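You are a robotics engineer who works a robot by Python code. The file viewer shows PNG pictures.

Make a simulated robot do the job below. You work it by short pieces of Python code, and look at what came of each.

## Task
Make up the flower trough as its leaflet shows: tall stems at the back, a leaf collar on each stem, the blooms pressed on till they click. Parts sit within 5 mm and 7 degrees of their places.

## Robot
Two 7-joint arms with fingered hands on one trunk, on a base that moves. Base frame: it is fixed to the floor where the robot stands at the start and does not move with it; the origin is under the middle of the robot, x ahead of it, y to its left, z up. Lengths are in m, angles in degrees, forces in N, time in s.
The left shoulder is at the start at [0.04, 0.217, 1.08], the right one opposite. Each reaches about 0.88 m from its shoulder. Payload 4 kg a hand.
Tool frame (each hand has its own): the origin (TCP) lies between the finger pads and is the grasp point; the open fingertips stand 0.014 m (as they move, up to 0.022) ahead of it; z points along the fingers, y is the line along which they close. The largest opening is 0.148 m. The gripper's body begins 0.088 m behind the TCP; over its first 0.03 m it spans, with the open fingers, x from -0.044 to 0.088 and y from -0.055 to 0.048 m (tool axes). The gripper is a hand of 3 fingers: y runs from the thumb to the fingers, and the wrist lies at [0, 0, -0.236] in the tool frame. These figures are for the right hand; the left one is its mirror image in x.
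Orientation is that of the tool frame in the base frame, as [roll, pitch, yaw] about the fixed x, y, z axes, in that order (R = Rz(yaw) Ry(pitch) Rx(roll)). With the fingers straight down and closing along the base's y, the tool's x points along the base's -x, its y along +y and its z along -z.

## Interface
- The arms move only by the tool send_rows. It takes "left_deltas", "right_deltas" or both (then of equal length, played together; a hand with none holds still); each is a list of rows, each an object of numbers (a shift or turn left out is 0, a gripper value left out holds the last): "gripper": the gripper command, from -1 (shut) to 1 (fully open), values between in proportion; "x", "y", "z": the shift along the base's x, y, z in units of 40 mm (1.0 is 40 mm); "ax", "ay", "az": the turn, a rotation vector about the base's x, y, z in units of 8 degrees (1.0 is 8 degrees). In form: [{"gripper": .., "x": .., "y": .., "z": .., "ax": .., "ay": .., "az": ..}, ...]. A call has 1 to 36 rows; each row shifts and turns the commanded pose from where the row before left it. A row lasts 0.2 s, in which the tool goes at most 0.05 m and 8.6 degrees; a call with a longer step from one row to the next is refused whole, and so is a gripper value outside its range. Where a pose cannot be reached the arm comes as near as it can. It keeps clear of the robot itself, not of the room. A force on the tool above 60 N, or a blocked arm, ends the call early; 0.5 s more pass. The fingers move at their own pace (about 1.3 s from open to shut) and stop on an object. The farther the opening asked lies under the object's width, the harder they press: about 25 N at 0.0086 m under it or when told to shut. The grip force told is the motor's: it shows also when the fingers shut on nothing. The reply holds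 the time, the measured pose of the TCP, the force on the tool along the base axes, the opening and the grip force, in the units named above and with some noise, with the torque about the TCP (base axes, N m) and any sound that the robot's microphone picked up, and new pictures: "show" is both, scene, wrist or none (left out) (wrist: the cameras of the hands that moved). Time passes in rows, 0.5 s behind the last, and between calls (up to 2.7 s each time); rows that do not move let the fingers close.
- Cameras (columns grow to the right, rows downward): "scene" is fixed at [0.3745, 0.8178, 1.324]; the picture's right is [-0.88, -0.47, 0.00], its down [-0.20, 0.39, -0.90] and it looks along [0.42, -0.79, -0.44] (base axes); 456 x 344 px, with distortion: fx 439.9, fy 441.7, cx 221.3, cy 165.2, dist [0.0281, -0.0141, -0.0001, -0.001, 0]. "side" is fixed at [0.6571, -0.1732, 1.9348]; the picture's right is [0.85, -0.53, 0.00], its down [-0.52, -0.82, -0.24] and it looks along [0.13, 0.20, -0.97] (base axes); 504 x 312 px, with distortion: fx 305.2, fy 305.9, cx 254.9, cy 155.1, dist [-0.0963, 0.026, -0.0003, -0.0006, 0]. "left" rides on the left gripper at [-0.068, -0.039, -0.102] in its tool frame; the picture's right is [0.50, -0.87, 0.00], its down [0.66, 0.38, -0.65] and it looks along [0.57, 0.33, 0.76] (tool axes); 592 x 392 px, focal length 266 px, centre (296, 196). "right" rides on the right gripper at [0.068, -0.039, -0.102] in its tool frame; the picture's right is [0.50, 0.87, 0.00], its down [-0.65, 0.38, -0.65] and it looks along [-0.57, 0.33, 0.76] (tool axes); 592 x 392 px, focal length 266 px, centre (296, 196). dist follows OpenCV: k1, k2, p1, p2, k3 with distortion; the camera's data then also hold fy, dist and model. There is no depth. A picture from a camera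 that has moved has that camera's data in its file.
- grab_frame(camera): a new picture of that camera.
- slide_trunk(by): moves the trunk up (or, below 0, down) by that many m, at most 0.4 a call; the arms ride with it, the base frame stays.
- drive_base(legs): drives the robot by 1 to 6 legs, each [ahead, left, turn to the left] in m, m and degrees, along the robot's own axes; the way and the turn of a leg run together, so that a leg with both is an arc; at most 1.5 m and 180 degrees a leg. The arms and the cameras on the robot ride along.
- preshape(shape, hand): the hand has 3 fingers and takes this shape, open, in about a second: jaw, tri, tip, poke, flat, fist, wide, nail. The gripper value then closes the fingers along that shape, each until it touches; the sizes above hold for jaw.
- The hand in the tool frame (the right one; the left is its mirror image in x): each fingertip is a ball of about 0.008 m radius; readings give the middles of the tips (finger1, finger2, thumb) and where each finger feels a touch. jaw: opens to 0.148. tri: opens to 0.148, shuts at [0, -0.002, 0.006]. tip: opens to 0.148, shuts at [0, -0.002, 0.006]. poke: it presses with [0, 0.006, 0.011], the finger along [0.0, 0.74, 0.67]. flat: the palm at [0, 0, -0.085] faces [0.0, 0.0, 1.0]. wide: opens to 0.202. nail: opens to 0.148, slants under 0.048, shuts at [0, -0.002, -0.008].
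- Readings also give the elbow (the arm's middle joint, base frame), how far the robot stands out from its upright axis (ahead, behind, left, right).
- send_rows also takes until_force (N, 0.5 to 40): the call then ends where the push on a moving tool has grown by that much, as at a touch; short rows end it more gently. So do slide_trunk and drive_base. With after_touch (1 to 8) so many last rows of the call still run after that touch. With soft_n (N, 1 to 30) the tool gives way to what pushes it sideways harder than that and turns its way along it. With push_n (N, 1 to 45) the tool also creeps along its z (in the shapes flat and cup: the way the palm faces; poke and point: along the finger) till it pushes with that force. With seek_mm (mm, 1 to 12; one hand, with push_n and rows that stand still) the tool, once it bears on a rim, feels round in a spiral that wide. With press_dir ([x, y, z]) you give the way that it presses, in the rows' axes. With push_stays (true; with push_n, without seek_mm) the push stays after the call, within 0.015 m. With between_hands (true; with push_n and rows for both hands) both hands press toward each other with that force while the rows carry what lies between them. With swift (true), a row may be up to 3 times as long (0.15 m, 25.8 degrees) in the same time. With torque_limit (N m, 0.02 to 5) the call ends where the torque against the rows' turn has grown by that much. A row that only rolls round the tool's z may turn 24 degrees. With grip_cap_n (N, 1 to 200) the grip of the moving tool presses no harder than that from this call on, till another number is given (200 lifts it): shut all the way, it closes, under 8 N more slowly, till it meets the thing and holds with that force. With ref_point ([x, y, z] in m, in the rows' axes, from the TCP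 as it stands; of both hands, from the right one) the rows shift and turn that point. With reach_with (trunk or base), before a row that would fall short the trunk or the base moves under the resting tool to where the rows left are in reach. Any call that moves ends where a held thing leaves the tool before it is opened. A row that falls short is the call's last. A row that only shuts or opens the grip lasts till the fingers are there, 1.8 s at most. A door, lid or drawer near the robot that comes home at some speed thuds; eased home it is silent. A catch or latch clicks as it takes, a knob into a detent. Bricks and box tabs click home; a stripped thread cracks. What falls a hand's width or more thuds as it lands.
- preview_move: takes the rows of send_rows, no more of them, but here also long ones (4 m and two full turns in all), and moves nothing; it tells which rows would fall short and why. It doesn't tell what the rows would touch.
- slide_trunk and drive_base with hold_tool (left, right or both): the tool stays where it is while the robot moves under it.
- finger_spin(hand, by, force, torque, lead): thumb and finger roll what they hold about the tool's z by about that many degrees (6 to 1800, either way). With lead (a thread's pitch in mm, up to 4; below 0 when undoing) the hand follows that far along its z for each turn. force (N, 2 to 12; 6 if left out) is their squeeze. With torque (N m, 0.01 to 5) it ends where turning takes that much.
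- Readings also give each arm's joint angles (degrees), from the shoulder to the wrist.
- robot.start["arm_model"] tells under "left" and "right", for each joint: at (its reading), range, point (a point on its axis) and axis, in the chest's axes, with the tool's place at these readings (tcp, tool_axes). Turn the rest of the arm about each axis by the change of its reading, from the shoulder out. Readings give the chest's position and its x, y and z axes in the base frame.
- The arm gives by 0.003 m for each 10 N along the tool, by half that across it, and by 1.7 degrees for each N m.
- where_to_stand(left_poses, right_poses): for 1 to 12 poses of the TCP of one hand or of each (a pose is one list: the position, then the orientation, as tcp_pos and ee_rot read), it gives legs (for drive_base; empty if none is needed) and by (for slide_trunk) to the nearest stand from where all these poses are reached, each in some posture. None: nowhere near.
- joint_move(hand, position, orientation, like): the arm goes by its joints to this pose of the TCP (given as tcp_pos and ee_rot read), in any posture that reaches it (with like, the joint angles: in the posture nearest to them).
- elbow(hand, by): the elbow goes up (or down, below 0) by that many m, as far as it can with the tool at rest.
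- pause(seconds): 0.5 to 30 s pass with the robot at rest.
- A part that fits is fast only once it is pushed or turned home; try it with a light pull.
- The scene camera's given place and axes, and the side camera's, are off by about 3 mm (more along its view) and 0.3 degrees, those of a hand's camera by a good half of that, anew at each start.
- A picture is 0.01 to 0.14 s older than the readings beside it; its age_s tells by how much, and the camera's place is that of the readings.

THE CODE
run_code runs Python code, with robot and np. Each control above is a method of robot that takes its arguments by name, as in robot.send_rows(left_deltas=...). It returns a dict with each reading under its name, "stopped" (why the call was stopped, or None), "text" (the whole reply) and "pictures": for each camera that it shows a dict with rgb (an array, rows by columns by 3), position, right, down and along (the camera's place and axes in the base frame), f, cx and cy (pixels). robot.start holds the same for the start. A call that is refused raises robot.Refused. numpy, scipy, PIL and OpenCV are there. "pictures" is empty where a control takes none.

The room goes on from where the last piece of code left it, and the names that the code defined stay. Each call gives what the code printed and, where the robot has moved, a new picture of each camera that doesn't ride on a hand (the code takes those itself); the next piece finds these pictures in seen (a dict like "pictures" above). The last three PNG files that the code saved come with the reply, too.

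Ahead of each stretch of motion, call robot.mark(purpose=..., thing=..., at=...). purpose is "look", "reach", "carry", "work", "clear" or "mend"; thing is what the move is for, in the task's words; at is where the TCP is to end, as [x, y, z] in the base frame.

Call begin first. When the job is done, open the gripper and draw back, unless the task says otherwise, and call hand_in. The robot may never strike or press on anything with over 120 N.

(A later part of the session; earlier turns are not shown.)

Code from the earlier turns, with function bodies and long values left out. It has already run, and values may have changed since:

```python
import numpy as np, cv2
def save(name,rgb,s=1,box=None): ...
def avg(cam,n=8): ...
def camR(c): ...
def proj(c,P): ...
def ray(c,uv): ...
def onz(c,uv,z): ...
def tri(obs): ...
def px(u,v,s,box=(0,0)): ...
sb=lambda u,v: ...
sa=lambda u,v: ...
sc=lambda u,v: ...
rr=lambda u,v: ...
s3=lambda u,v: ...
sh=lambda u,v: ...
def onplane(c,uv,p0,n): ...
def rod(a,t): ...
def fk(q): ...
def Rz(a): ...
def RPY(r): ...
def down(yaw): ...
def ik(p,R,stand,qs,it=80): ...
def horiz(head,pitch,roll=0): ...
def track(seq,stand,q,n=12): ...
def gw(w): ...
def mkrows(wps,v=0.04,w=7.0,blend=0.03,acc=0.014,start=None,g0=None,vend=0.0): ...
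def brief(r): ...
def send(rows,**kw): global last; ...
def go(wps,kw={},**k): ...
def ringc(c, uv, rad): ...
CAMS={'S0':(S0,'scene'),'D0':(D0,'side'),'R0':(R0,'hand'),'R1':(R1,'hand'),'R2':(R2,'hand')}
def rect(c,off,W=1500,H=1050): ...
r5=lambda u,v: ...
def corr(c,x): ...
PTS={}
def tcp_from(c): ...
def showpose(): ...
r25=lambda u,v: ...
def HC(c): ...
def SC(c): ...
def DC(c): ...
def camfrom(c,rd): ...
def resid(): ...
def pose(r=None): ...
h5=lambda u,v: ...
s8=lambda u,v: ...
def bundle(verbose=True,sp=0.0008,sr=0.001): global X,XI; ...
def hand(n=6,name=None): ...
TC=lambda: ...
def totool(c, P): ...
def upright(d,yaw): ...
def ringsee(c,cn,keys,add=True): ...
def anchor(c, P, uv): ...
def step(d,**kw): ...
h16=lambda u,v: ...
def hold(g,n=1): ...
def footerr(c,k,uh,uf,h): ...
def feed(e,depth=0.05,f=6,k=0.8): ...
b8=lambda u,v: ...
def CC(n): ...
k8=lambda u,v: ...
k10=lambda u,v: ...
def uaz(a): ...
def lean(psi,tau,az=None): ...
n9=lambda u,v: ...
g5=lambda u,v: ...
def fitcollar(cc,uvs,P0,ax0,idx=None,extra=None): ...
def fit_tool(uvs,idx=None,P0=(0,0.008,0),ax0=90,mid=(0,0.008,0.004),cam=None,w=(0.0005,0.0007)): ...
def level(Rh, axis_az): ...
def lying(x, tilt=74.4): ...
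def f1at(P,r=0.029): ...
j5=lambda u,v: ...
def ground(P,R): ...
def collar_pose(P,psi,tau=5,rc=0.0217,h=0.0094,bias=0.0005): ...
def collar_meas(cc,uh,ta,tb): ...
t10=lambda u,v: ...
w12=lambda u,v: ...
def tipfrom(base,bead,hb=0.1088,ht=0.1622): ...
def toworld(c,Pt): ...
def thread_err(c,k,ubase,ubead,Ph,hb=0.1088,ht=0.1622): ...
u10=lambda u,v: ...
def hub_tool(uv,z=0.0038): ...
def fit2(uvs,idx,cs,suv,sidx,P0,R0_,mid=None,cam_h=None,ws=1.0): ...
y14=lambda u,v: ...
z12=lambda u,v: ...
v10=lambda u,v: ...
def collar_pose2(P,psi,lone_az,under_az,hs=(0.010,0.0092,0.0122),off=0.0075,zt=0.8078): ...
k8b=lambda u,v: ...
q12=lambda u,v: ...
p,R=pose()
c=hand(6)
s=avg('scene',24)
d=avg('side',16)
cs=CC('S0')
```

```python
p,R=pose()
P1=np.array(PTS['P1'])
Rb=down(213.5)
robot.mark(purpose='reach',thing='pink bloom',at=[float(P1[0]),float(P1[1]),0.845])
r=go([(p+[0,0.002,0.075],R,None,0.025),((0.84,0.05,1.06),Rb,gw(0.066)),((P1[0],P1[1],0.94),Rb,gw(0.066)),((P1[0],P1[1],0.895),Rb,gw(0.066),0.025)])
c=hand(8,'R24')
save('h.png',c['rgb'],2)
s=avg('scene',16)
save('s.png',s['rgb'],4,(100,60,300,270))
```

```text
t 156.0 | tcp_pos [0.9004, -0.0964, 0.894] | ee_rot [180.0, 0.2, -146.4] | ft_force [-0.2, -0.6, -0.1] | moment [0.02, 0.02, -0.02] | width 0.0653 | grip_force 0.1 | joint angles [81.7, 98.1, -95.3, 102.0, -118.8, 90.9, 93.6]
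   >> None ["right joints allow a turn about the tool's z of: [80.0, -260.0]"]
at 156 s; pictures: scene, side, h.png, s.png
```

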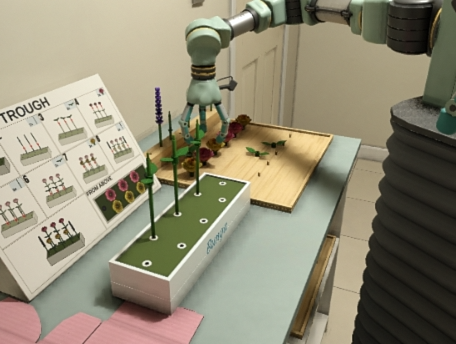

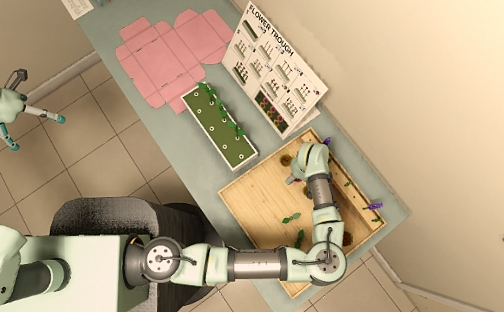

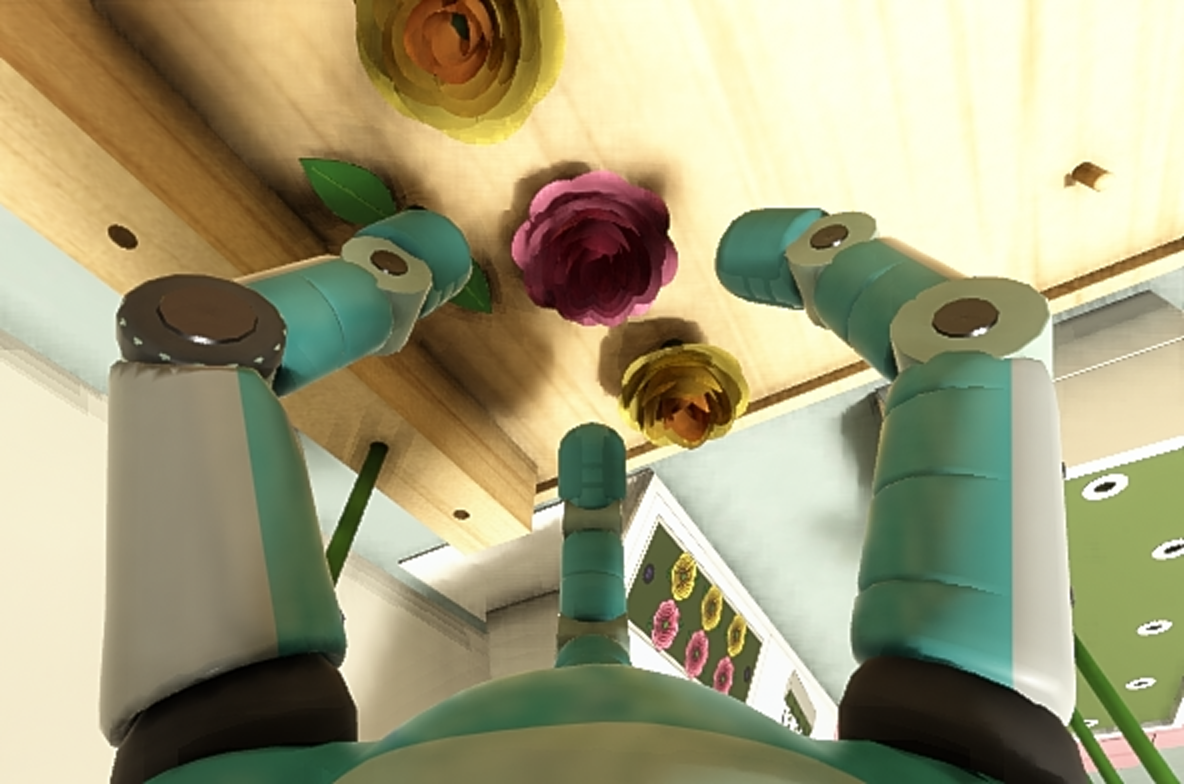

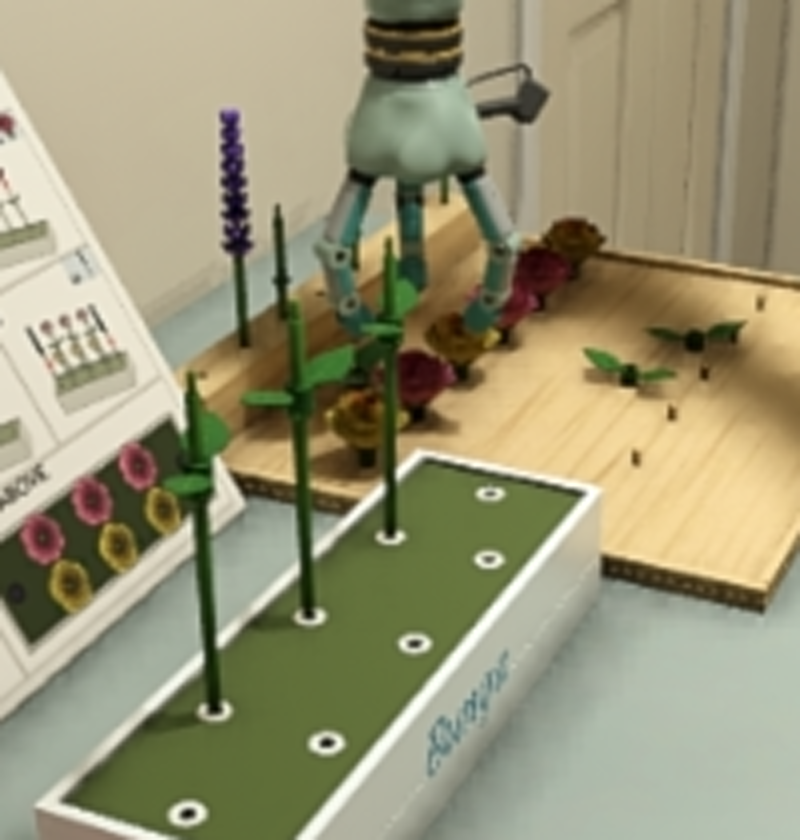

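```python
c=CAMS['R24']
save('h.png',c['rgb'],10,(245,75,385,230))
l=avg('left',4)
save('l.png',l['rgb'],2)
print(l['position'],l['along'])
for z in (0.8078,0.83,0.84,0.85): print(z,proj(c,[P1[0],P1[1],z]))
import cv2
hsv=cv2.cvtColor(c['rgb'].astype(np.uint8),cv2.COLOR_RGB2HSV)
rgb=c['rgb'].astype(float)
m=((rgb[...,2]>rgb[...,1]*1.0)&(rgb[...,0]>rgb[...,1]*1.15)).astype(np.uint8)
m[:80]=0;m[170:]=0;m[:,:250]=0;m[:,345:]=0
m=cv2.morphologyEx(m,cv2.MORPH_CLOSE,np.ones((5,5),np.uint8))
cn=max(cv2.findContours(m,cv2.RETR_EXTERNAL,cv2.CHAIN_APPROX_NONE)[0],key=cv2.contourArea)[:,0,:]
for z in (0.836,0.84,0.844):
    Pw=np.array([onz(c,uv,z) for uv in cn])
    A=np.c_[2*Pw[:,:2],np.ones(len(Pw))]; x=np.linalg.lstsq(A,(Pw[:,:2]**2).sum(1),rcond=None)[0]
    print(z,x[:2],np.sqrt(x[2]+x[0]**2+x[1]**2), np.linalg.norm(Pw[:,:2]-x[:2],axis=1).max())
```

```text
Traceback (most recent call last):
  File "code85", line 2, in <module>
    save('h.png',c['rgb'],10,(245,75,385,230))
                 ~^^^^^^^
TypeError: tuple indices must be integers or slices, not str
at 156 s; pictures: none, as the robot has not moved
```

```python
print(type(CAMS['R24']),[type(x) for x in CAMS['R24']], [x if isinstance(x,str) else None for x in CAMS['R24']])
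c=hand(8,'R24')
save('h.png',c['rgb'],7,(245,75,385,230))
l=avg('left',4)
save('l.png',l['rgb'],2)
print(l['position'],l['along'])
for z in (0.8078,0.83,0.84,0.85): print(z,proj(c,[P1[0],P1[1],z]))
import cv2
rgb=c['rgb'].astype(float)
m=((rgb[...,2]>rgb[...,1]*1.0)&(rgb[...,0]>rgb[...,1]*1.15)).astype(np.uint8)
m[:80]=0;m[170:]=0;m[:,:250]=0;m[:,345:]=0
m=cv2.morphologyEx(m,cv2.MORPH_CLOSE,np.ones((5,5),np.uint8))
cn=max(cv2.findContours(m,cv2.RETR_EXTERNAL,cv2.CHAIN_APPROX_NONE)[0],key=cv2.contourArea)[:,0,:]
for z in (0.836,0.84,0.844):
    Pw=np.array([np.ravel(onz(c,uv.astype(float),z)) for uv in cn])
    A=np.c_[2*Pw[:,:2],np.ones(len(Pw))]; x=np.linalg.lstsq(A,(Pw[:,:2]**2).sum(1),rcond=None)[0]
    print(z,x[:2],np.sqrt(x[2]+x[0]**2+x[1]**2), np.linalg.norm(Pw[:,:2]-x[:2],axis=1).max())
```

```text
<class 'tuple'> [<class 'dict'>, <class 'str'>] [None, 'hand']
[0.3577 0.4345 1.2753] [-0.5681 -0.3291 -0.7543]
0.8078 [[297.4106 107.1222]]
0.83 [[297.5338 120.6775]]
0.84 [[297.5973 127.6633]]
0.85 [[297.6667 135.3035]]
0.836 [ 0.9001 -0.0949] 0.025425369879106513 0.027569441075914868
0.84 [ 0.8992 -0.0967] 0.024788788774554114 0.02687917834483026
0.844 [ 0.8983 -0.0985] 0.02415220767002879 0.0261889156137484
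at 156 s; pictures: h.png, l.png
```

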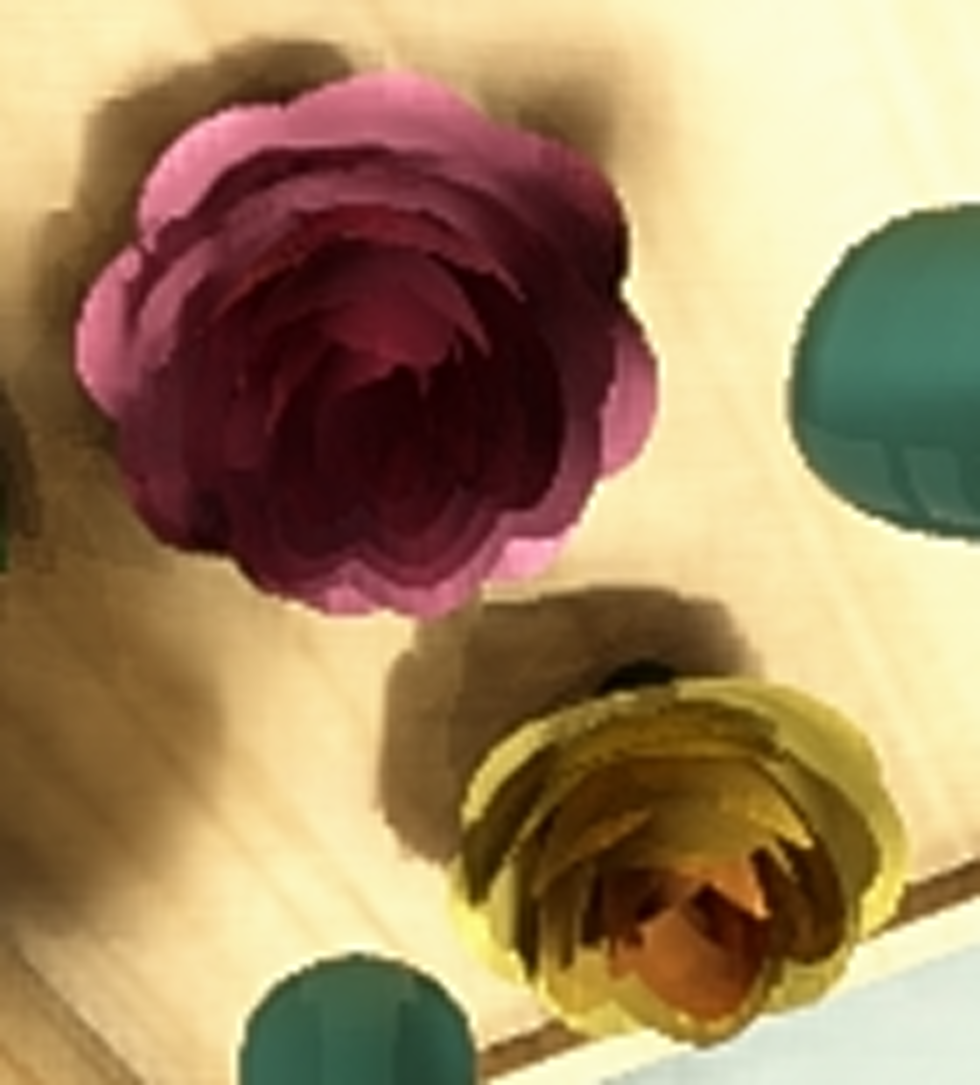

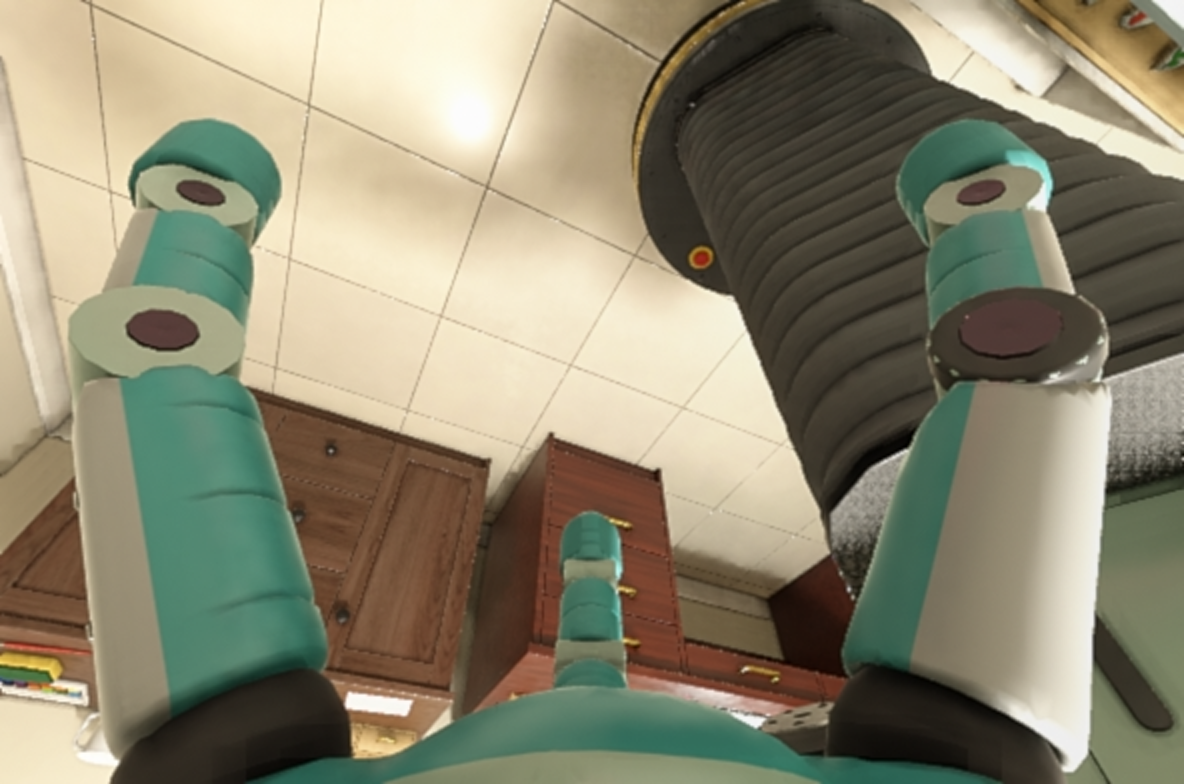

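```python
p,R=pose()
d=np.array([0.8992,-0.0967,0.8445])-p
rows=[step(d*f) for f in (0.2,0.3,0.28,0.16,0.06)]
r=send(rows)
c=hand(8,'R25'); cpre=c
save('h0.png',c['rgb'],2)
r=send(hold(-1),grip_cap_n=7)
print(r['right_fingertips'],r['right_touch'])
c=hand(8,'R26')
save('h.png',c['rgb'],2)
s=avg('scene',16)
save('s.png',s['rgb'],10,(165,115,245,190))
```

```text
t 157.5 | tcp_pos [0.8976, -0.0962, 0.8456] | ee_rot [180.0, 0.2, -146.4] | ft_force [0.5, 0.9, 0.5] | moment [0.01, 0.02, 0.0] | width 0.0653 | grip_force 0.1 | joint angles [77.9, 95.6, -101.0, 99.9, -115.5, 78.8, 98.9]
   >> None ["right joints allow a turn about the tool's z of: [70.0, -270.0]"]
t 158.9 | tcp_pos [0.8976, -0.0964, 0.8454] | ee_rot [180.0, 0.2, -146.4] | ft_force [1.1, 0.3, 0.3] | moment [0.02, 0.02, 0.0] | width 0.0475 | grip_force 7.1 | joint angles [77.9, 95.6, -101.1, 99.9, -115.4, 78.8, 98.9]
   >> None ['right_mean force: [0.39, -0.01, -0.03]', 'right_touch: [[0.0204, 0.014, 0.0053], [-0.0229, 0.0127, 0.0065], [0.0004, -0.0253, 0.0051]]', "right joints allow a turn about the tool's z of: [70.0, -270.0]"]
[[0.0268, 0.0147, 0.0048], [-0.0277, 0.0163, 0.0055], [-0.0002, -0.0316, 0.0061]] [[0.0204, 0.014, 0.0053], [-0.0229, 0.0127, 0.0065], [0.0004, -0.0253, 0.0051]]
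at 159 s; pictures: scene, side, h0.png, h.png, s.png
```

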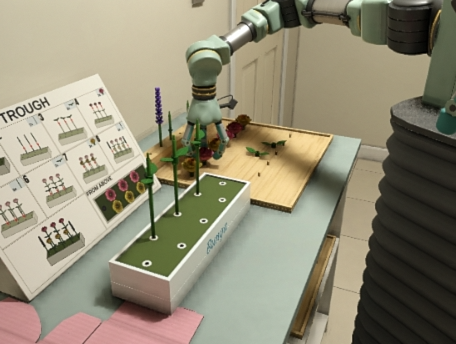

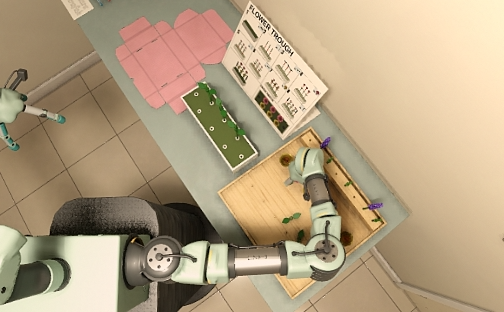

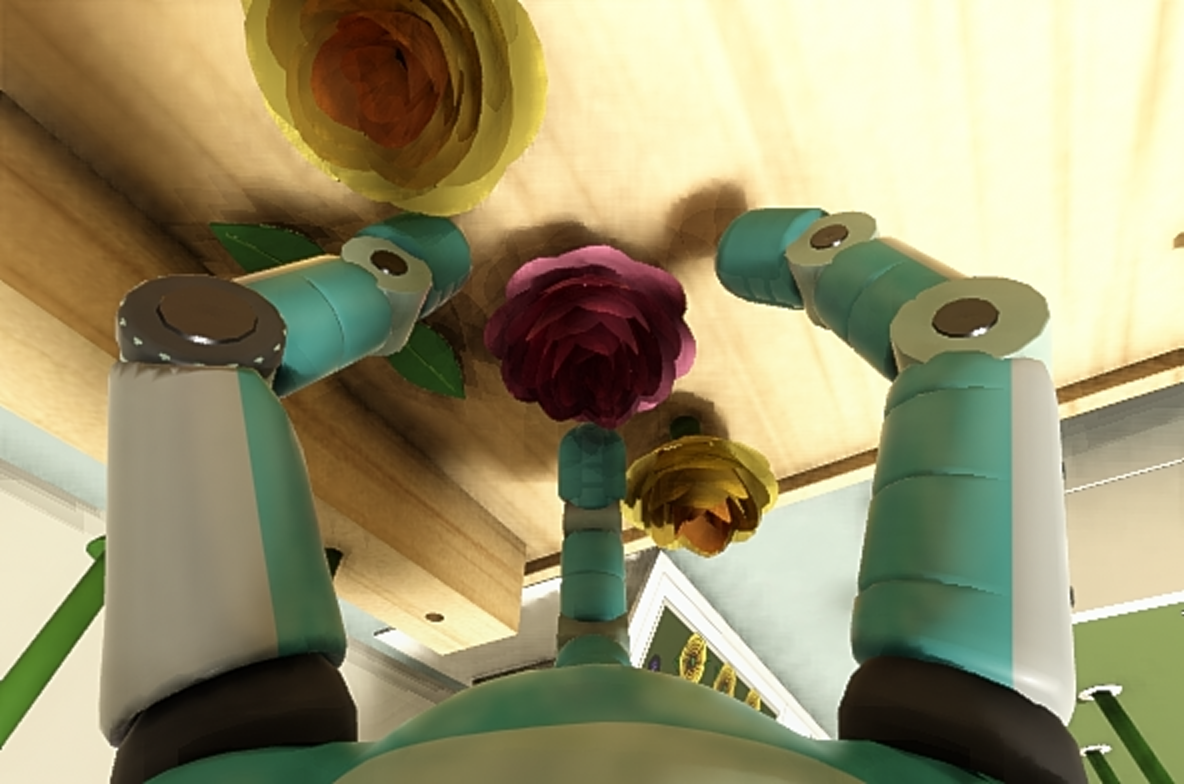

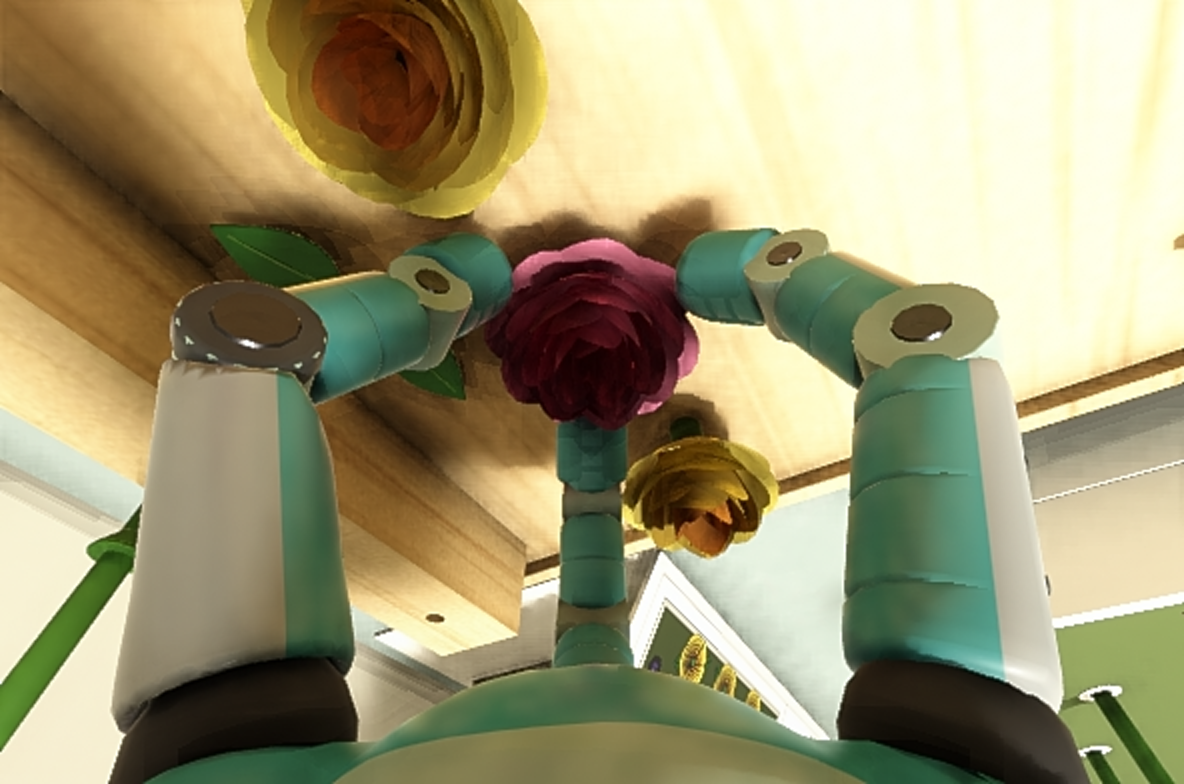

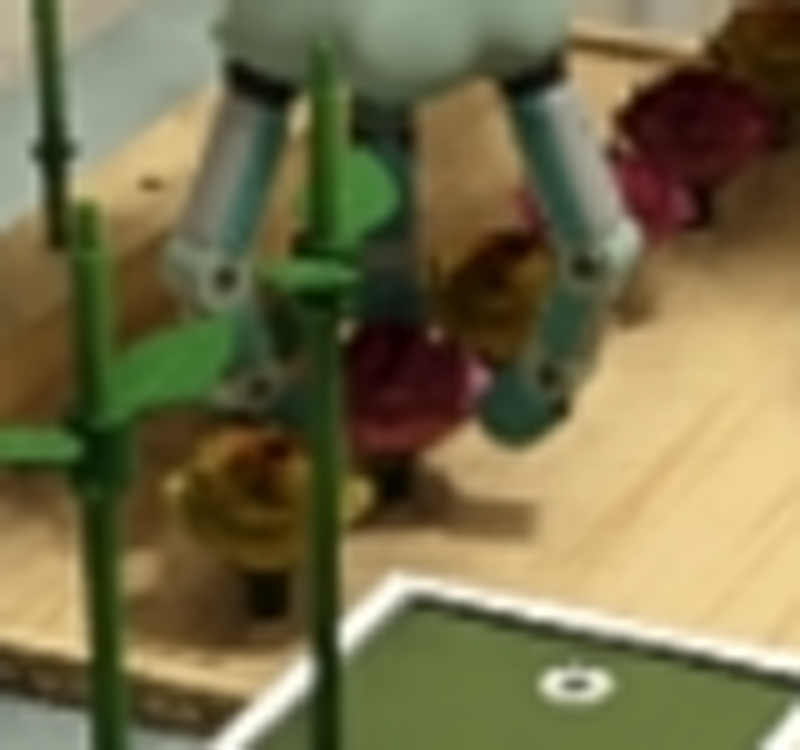

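```python
cpost=hand(24,'R26')
def enh(rgb,g=0.55):
    return np.clip(255*(np.asarray(rgb,float)/255)**g,0,255)
box=(235,110,360,225)
save('h0.png',enh(cpre['rgb']),9,box)
save('h.png',enh(cpost['rgb']),9,box)
print(cpre['rgb'].dtype)
```

```text
uint8
at 159 s; pictures: h0.png, h.png
```

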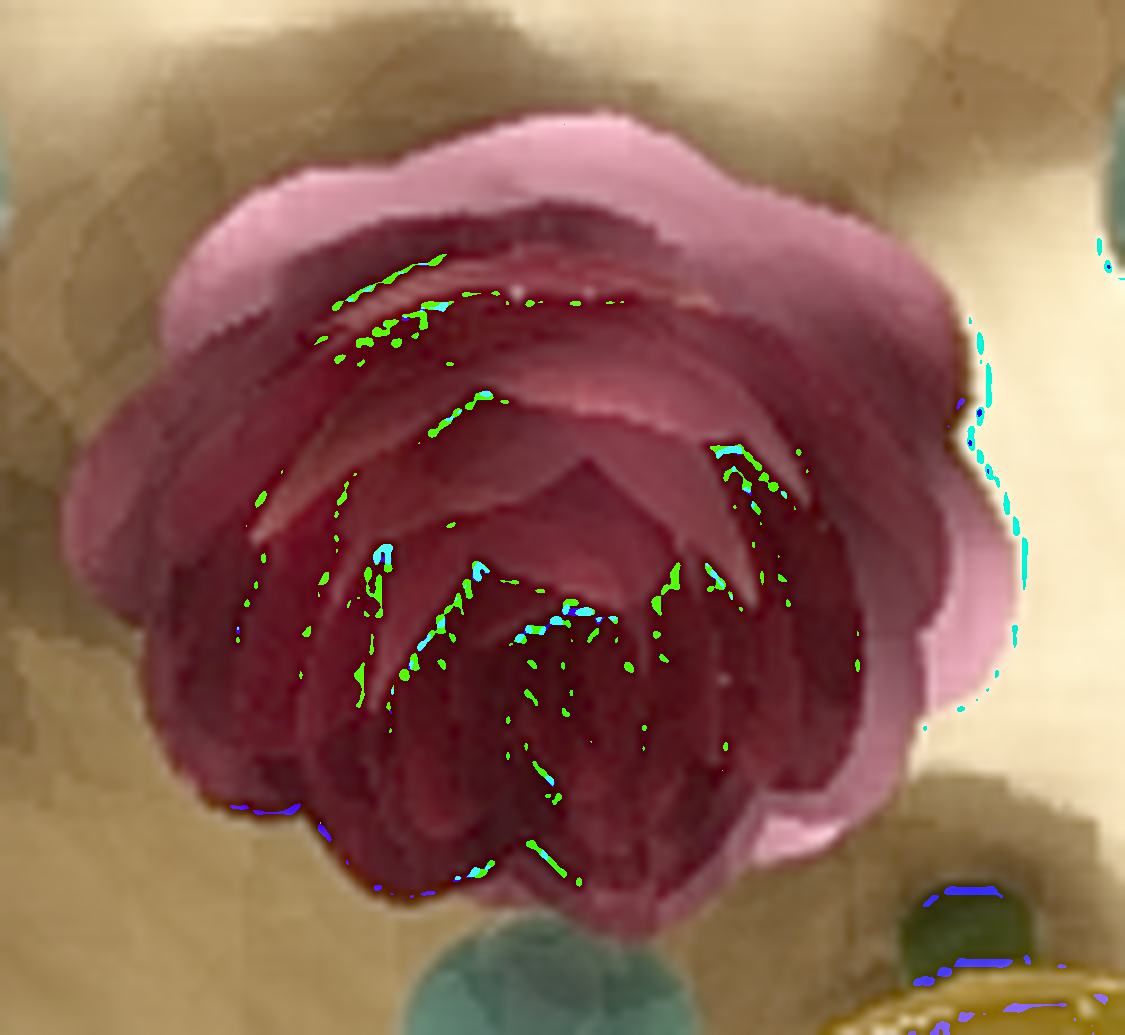

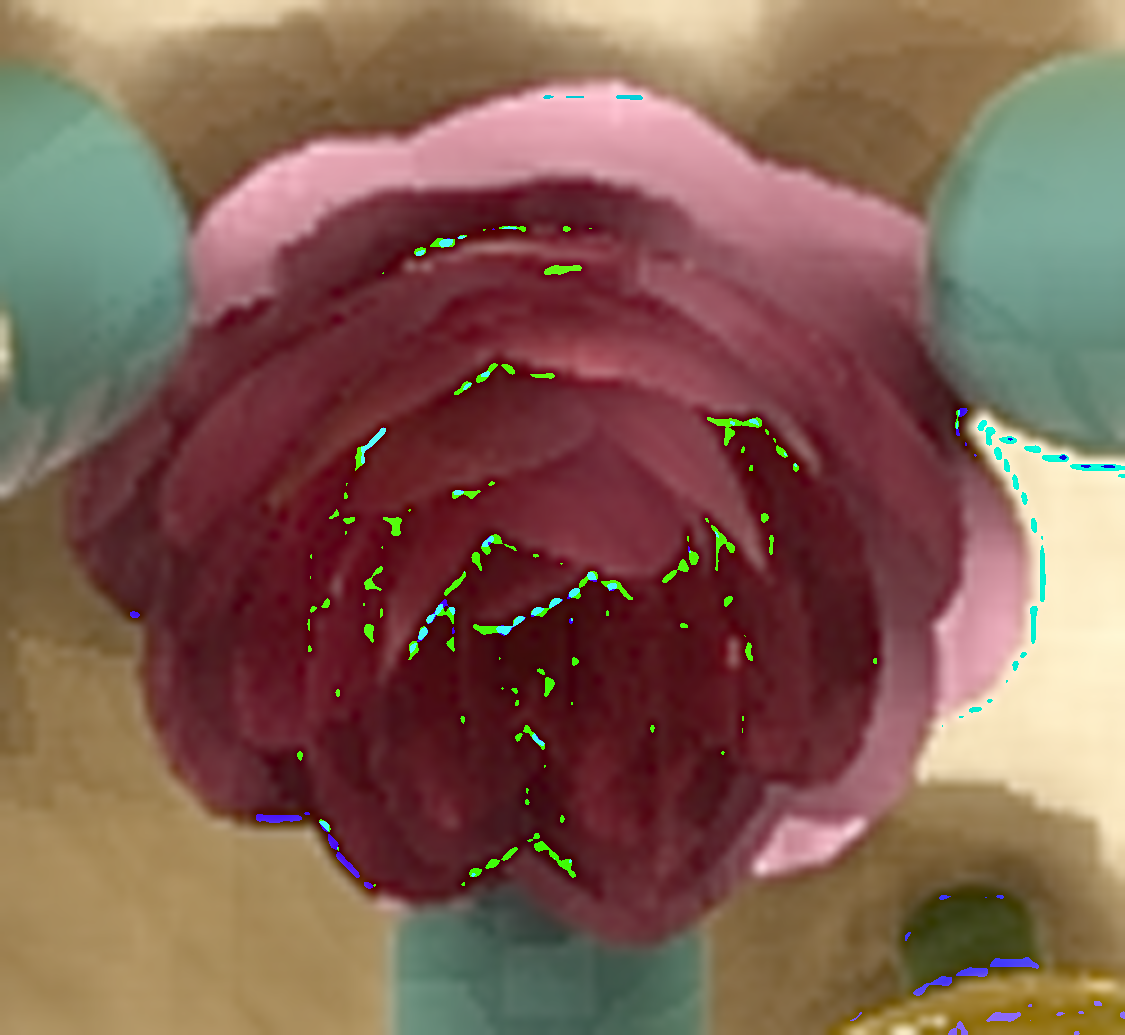

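```python
def enh(rgb,g=0.55):
    return np.clip(255*(np.asarray(rgb,float)/255)**g,0,255).astype(np.uint8)
r=send(hold(-1),grip_cap_n=15)
print(r['right_fingertips'],r['right_touch'])
cpost2=hand(24,'R27')
save('h.png',enh(cpost2['rgb']),9,box)
save('h0.png',enh(CAMS['R24'][0]['rgb']),11,(247,78,347,170))
```

```text
t 159.4 | tcp_pos [0.8976, -0.0964, 0.8454] | ee_rot [180.0, 0.2, -146.4] | ft_force [0.1, 0.5, -0.3] | moment [-0.03, -0.04, 0.01] | width 0.0474 | grip_force 15.5 | joint angles [77.9, 95.6, -101.1, 99.9, -115.5, 78.8, 98.9]
   >> None ['right_mean force: [0.13, 0.43, -0.17]', 'right_touch: [[0.0206, 0.0146, 0.0056], [-0.0234, 0.0125, 0.0058], [-0.0006, -0.0261, 0.0055]]', "right joints allow a turn about the tool's z of: [70.0, -270.0]"]
[[0.0261, 0.0154, 0.0047], [-0.0277, 0.0163, 0.0055], [0.0002, -0.0296, 0.0048]] [[0.0206, 0.0146, 0.0056], [-0.0234, 0.0125, 0.0058], [-0.0006, -0.0261, 0.0055]]
at 159 s; pictures: scene, side, h.png, h0.png
```

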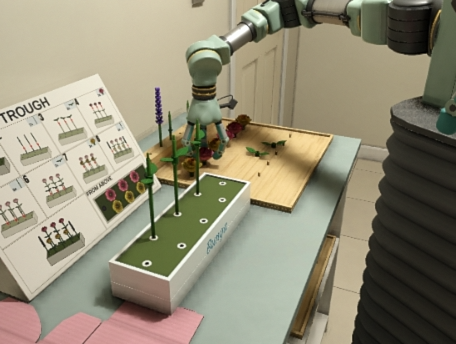

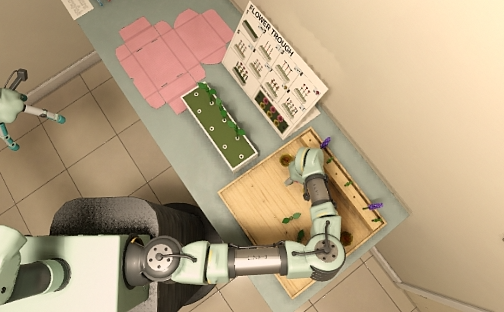

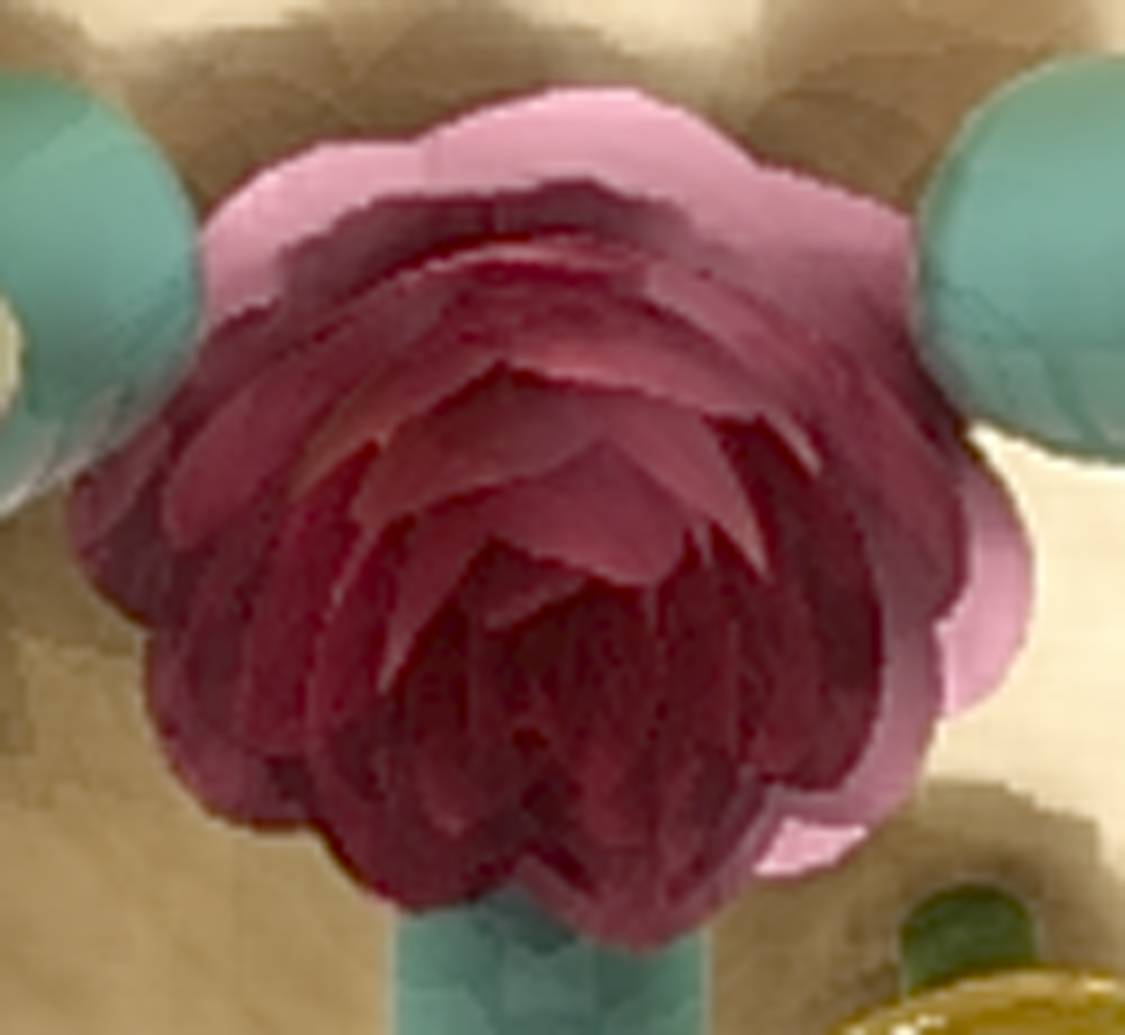

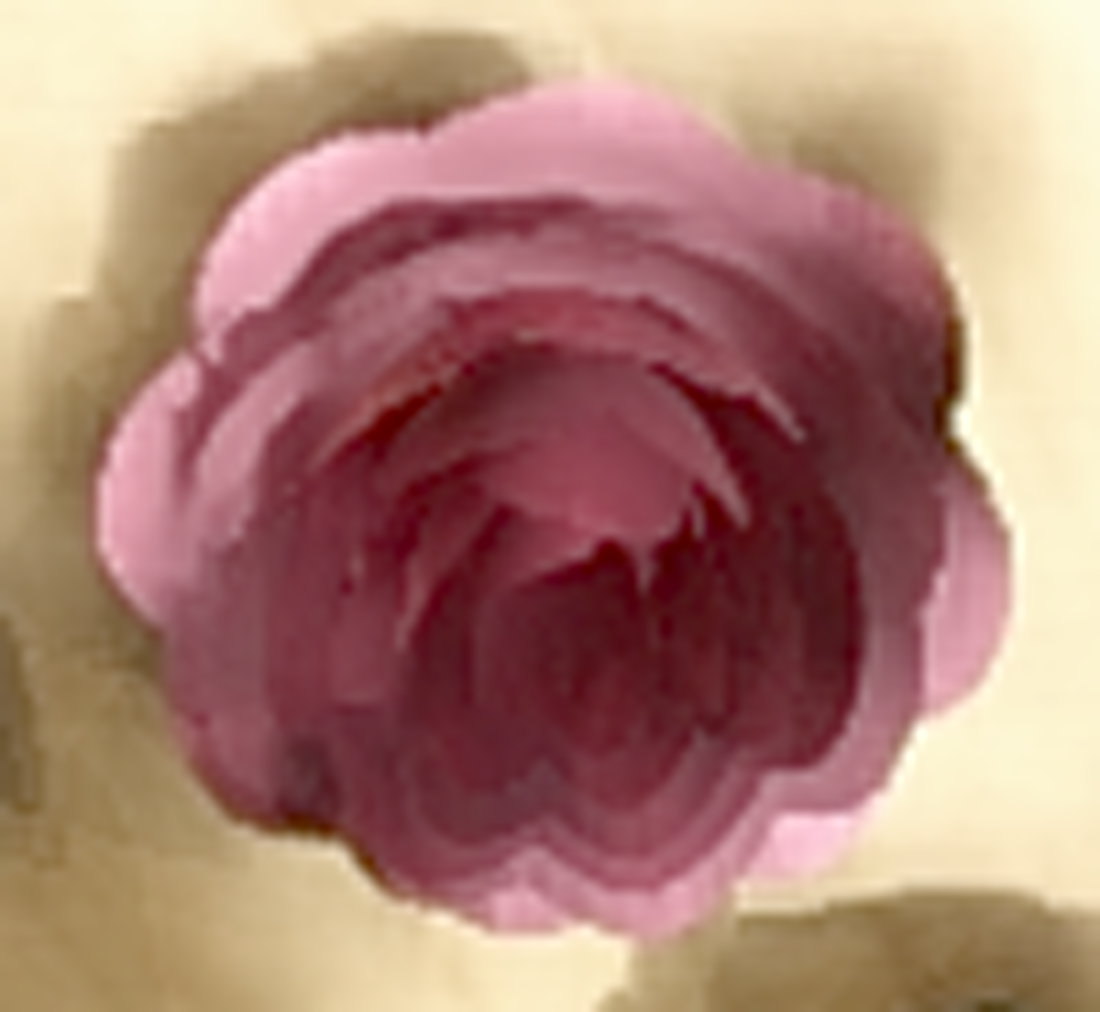

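```python
from scipy.optimize import least_squares
from scipy.spatial.transform import Rotation as Rot
F={'a':((422,133),(395,165),(408,142)),'b':((750,155),(735,182),(757,163)),'c':((603,75),(600,112),(610,86)),'d':((952,432),(948,435),(965,445)),
'e':((1015,580),(1020,575),(1035,582)),'f':((922,717),(925,712),(938,725)),'g':((738,882),(750,862),(752,875)),'j':((93,505),(62,520),(68,512)),'k':((160,628),(145,625),(147,630)),
'l':((312,472),(252,543),(275,512)),'m':((805,442),(808,503),(820,475)),'n':((750,528),(752,608),(768,580)),'o':((398,650),(372,712),(385,692)),'q':((508,507),(480,565),(492,540))}
c24=CAMS['R24'][0];c25=CAMS['R25'][0];c27=CAMS['R27'][0]
print([k for k in c24 if k!='rgb'])
M={}
for k,(a,b,cc) in F.items():
    res=tri([(c24,px(*a,11,(247,78))),(c25,px(*b,9,(235,110)))])
    M[k]=res
    print(k,res)
```

```text
['position', 'right', 'down', 'along', 'f', 'cx', 'cy', 'age_s', 'rd']
a (array([ 0.8967, -0.1173,  0.8288]), array([ 0.9917,  0.2156, -0.7754, -0.1686]))
b (array([ 0.8808, -0.1081,  0.8287]), array([ 0.8181, -0.0008, -0.6405,  0.0006]))
c (array([ 0.8856, -0.1158,  0.8299]), array([ 1.8795,  0.1754, -1.4614, -0.1363]))
d (array([ 0.8763, -0.0871,  0.8276]), array([ 1.125 , -0.1301, -0.8971,  0.1037]))
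e (array([ 0.8758, -0.0775,  0.8301]), array([ 1.5979, -0.227 , -1.2807,  0.182 ]))
f (array([ 0.884 , -0.0735,  0.8343]), array([ 1.6142, -0.1418, -1.2965,  0.1139]))
g (array([ 0.8985, -0.0677,  0.8351]), array([ 2.2835, -0.0057, -1.8508,  0.0046]))
j (array([ 0.9243, -0.1073,  0.8314]), array([ 0.9078,  0.3184, -0.7232, -0.2536]))
k (array([ 0.9256, -0.0973,  0.829 ]), array([ 1.3125,  0.3845, -1.0573, -0.3098]))
l (array([ 0.907 , -0.1105,  0.8487]), array([-0.1452, -0.0355,  0.1119,  0.0274]))
m (array([ 0.8822, -0.0985,  0.8456]), array([ 1.6191, -0.0587, -1.2529,  0.0454]))
n (array([ 0.8859, -0.0981,  0.8519]), array([ 1.7349, -0.0106, -1.3337,  0.0081]))
o (array([ 0.9071, -0.0989,  0.8493]), array([ 1.1655,  0.201 , -0.9086, -0.1567]))
q (array([ 0.8988, -0.1023,  0.8454]), array([ 0.7991,  0.1031, -0.6214, -0.0802]))
at 159 s; pictures: none, as the robot has not moved
```

```python
ks=list(F)
zs={k:M[k][0][2]+0.005 for k in ks}
for k in 'ce j'.replace(' ',''): zs[k]=0.836
Pm=np.array([np.ravel(onz(c25,px(*F[k][1],9,(235,110)),zs[k])) for k in ks])
ap=Pm[[ks.index(k) for k in 'cej']]
A=np.c_[2*ap[:,:2],np.ones(3)]; x=np.linalg.solve(A,(ap[:,:2]**2).sum(1)); print('axis',x[:2],np.sqrt(x[2]+x[0]**2+x[1]**2))
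nt=Pm[[ks.index(k) for k in 'abdk']]
A=np.c_[2*nt[:,:2],np.ones(4)]; x2=np.linalg.lstsq(A,(nt[:,:2]**2).sum(1),rcond=None)[0]; print('axis notch',x2[:2],np.sqrt(x2[2]+x2[0]**2+x2[1]**2))
ax=(x[:2]+x2[:2])/2
O=np.array([ax[0],ax[1],0.8078])
print('pre socket tool',totool(c25,O))
Pt=np.array([np.ravel(totool(c25,P)) for P in Pm]); Ot=np.ravel(totool(c25,O)); Ut=np.ravel(totool(c25,O+[0,0,1]))-Ot
uv=np.array([px(*F[k][2],9,(235,110)) for k in ks]).reshape(-1,2)
tc=TC()
C0=Ot+0.03*Ut
def res(x):
    Q=(Rot.from_rotvec(x[:3]).apply(Pt-C0))+C0+x[3:]
    return (proj(tc,Q)-uv).ravel()
s=least_squares(res,np.zeros(6),loss='soft_l1',f_scale=0.5)
Rr=Rot.from_rotvec(s.x[:3])
print(np.degrees(s.x[:3]),s.x[3:],np.round(s.fun,1))
Sock=Rr.apply(Ot-C0)+C0+s.x[3:]; Ax=Rr.apply(Ut)
print('ring',C0+s.x[3:],'sock',Sock,'axis',Ax)
```

```text
axis [ 0.8984 -0.095 ] 0.02729251627865974
axis notch [ 0.8988 -0.0955] 0.024103751825518147
pre socket tool [-0.0018  0.0005  0.0371]
[-1.8815 -3.0863  0.7079] [ 0.0013 -0.0002 -0.0015] [ 0.3  0.5 -0.6  0.6  0.9  0.5 -0.2 -0.9  0.  -0.1  0.1 -0.5  0.8  0.3 -0.3 -0.  -0.1 -0.3 -1.5 -0.4  0.7  0.4  0.2 -0.3 -0.6 -0.2  0.   0.1]
ring [-0.0007  0.0003  0.0056] sock [-0.0021  0.0013  0.0356] axis [ 0.0478 -0.0333 -0.9983]
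at 159 s; pictures: none, as the robot has not moved
```

```python
def Rup(Ax,psi):
    R0=down(psi); a=R0@np.asarray(Ax); a/=np.linalg.norm(a)
    v=np.cross(a,[0,0,1.]); s_=np.linalg.norm(v)
    return Rot.from_rotvec(v/max(s_,1e-9)*np.arctan2(s_,a[2])).as_matrix()@R0
p,R=pose()
Rw=Rup(Ax,190)
tip=np.array([0.7735,0.3002,1.0275])
tgt=tip+[0,0,0.028]-Rw@Sock
print(tgt)
robot.mark(purpose='carry',thing='pink bloom',at=[float(tgt[0]),float(tgt[1]),1.055])
r=go([(p+[0,0,0.03],R,None,0.012),((0.885,-0.06,1.05),Rup(Ax,205),None),((0.83,0.08,1.10),Rup(Ax,197),None),(tgt,Rw,None)])
print(r['right_fingertips'],r['right_touch'])
c=hand(16,'R28')
save('h.png',c['rgb'],2)
s=avg('scene',24); s28=s
save('s.png',s['rgb'],8,(100,80,210,200))
```

```text
[0.7731 0.3    1.0912]
t 163.8 | tcp_pos [0.773, 0.3012, 1.0907] | ee_rot [-178.0, -2.6, -170.1] | ft_force [0.1, 0.2, 0.8] | moment [-0.01, -0.02, 0.0] | width 0.0461 | grip_force 15.0 | joint angles [99.6, 37.3, -82.0, 70.6, -136.9, 137.3, 122.8]
   >> None ['right_touch: [[0.0213, 0.0144, 0.0052], [-0.023, 0.0138, 0.0063], [-0.0011, -0.0242, 0.0059]]', "right joints allow a turn about the tool's z of: [60.0, -300.0]"]
[[0.0261, 0.0154, 0.0047], [-0.0272, 0.0145, 0.0062], [0.0, -0.0294, 0.0052]] [[0.0213, 0.0144, 0.0052], [-0.023, 0.0138, 0.0063], [-0.0011, -0.0242, 0.0059]]
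at 164 s; pictures: scene, side, h.png, s.png
```

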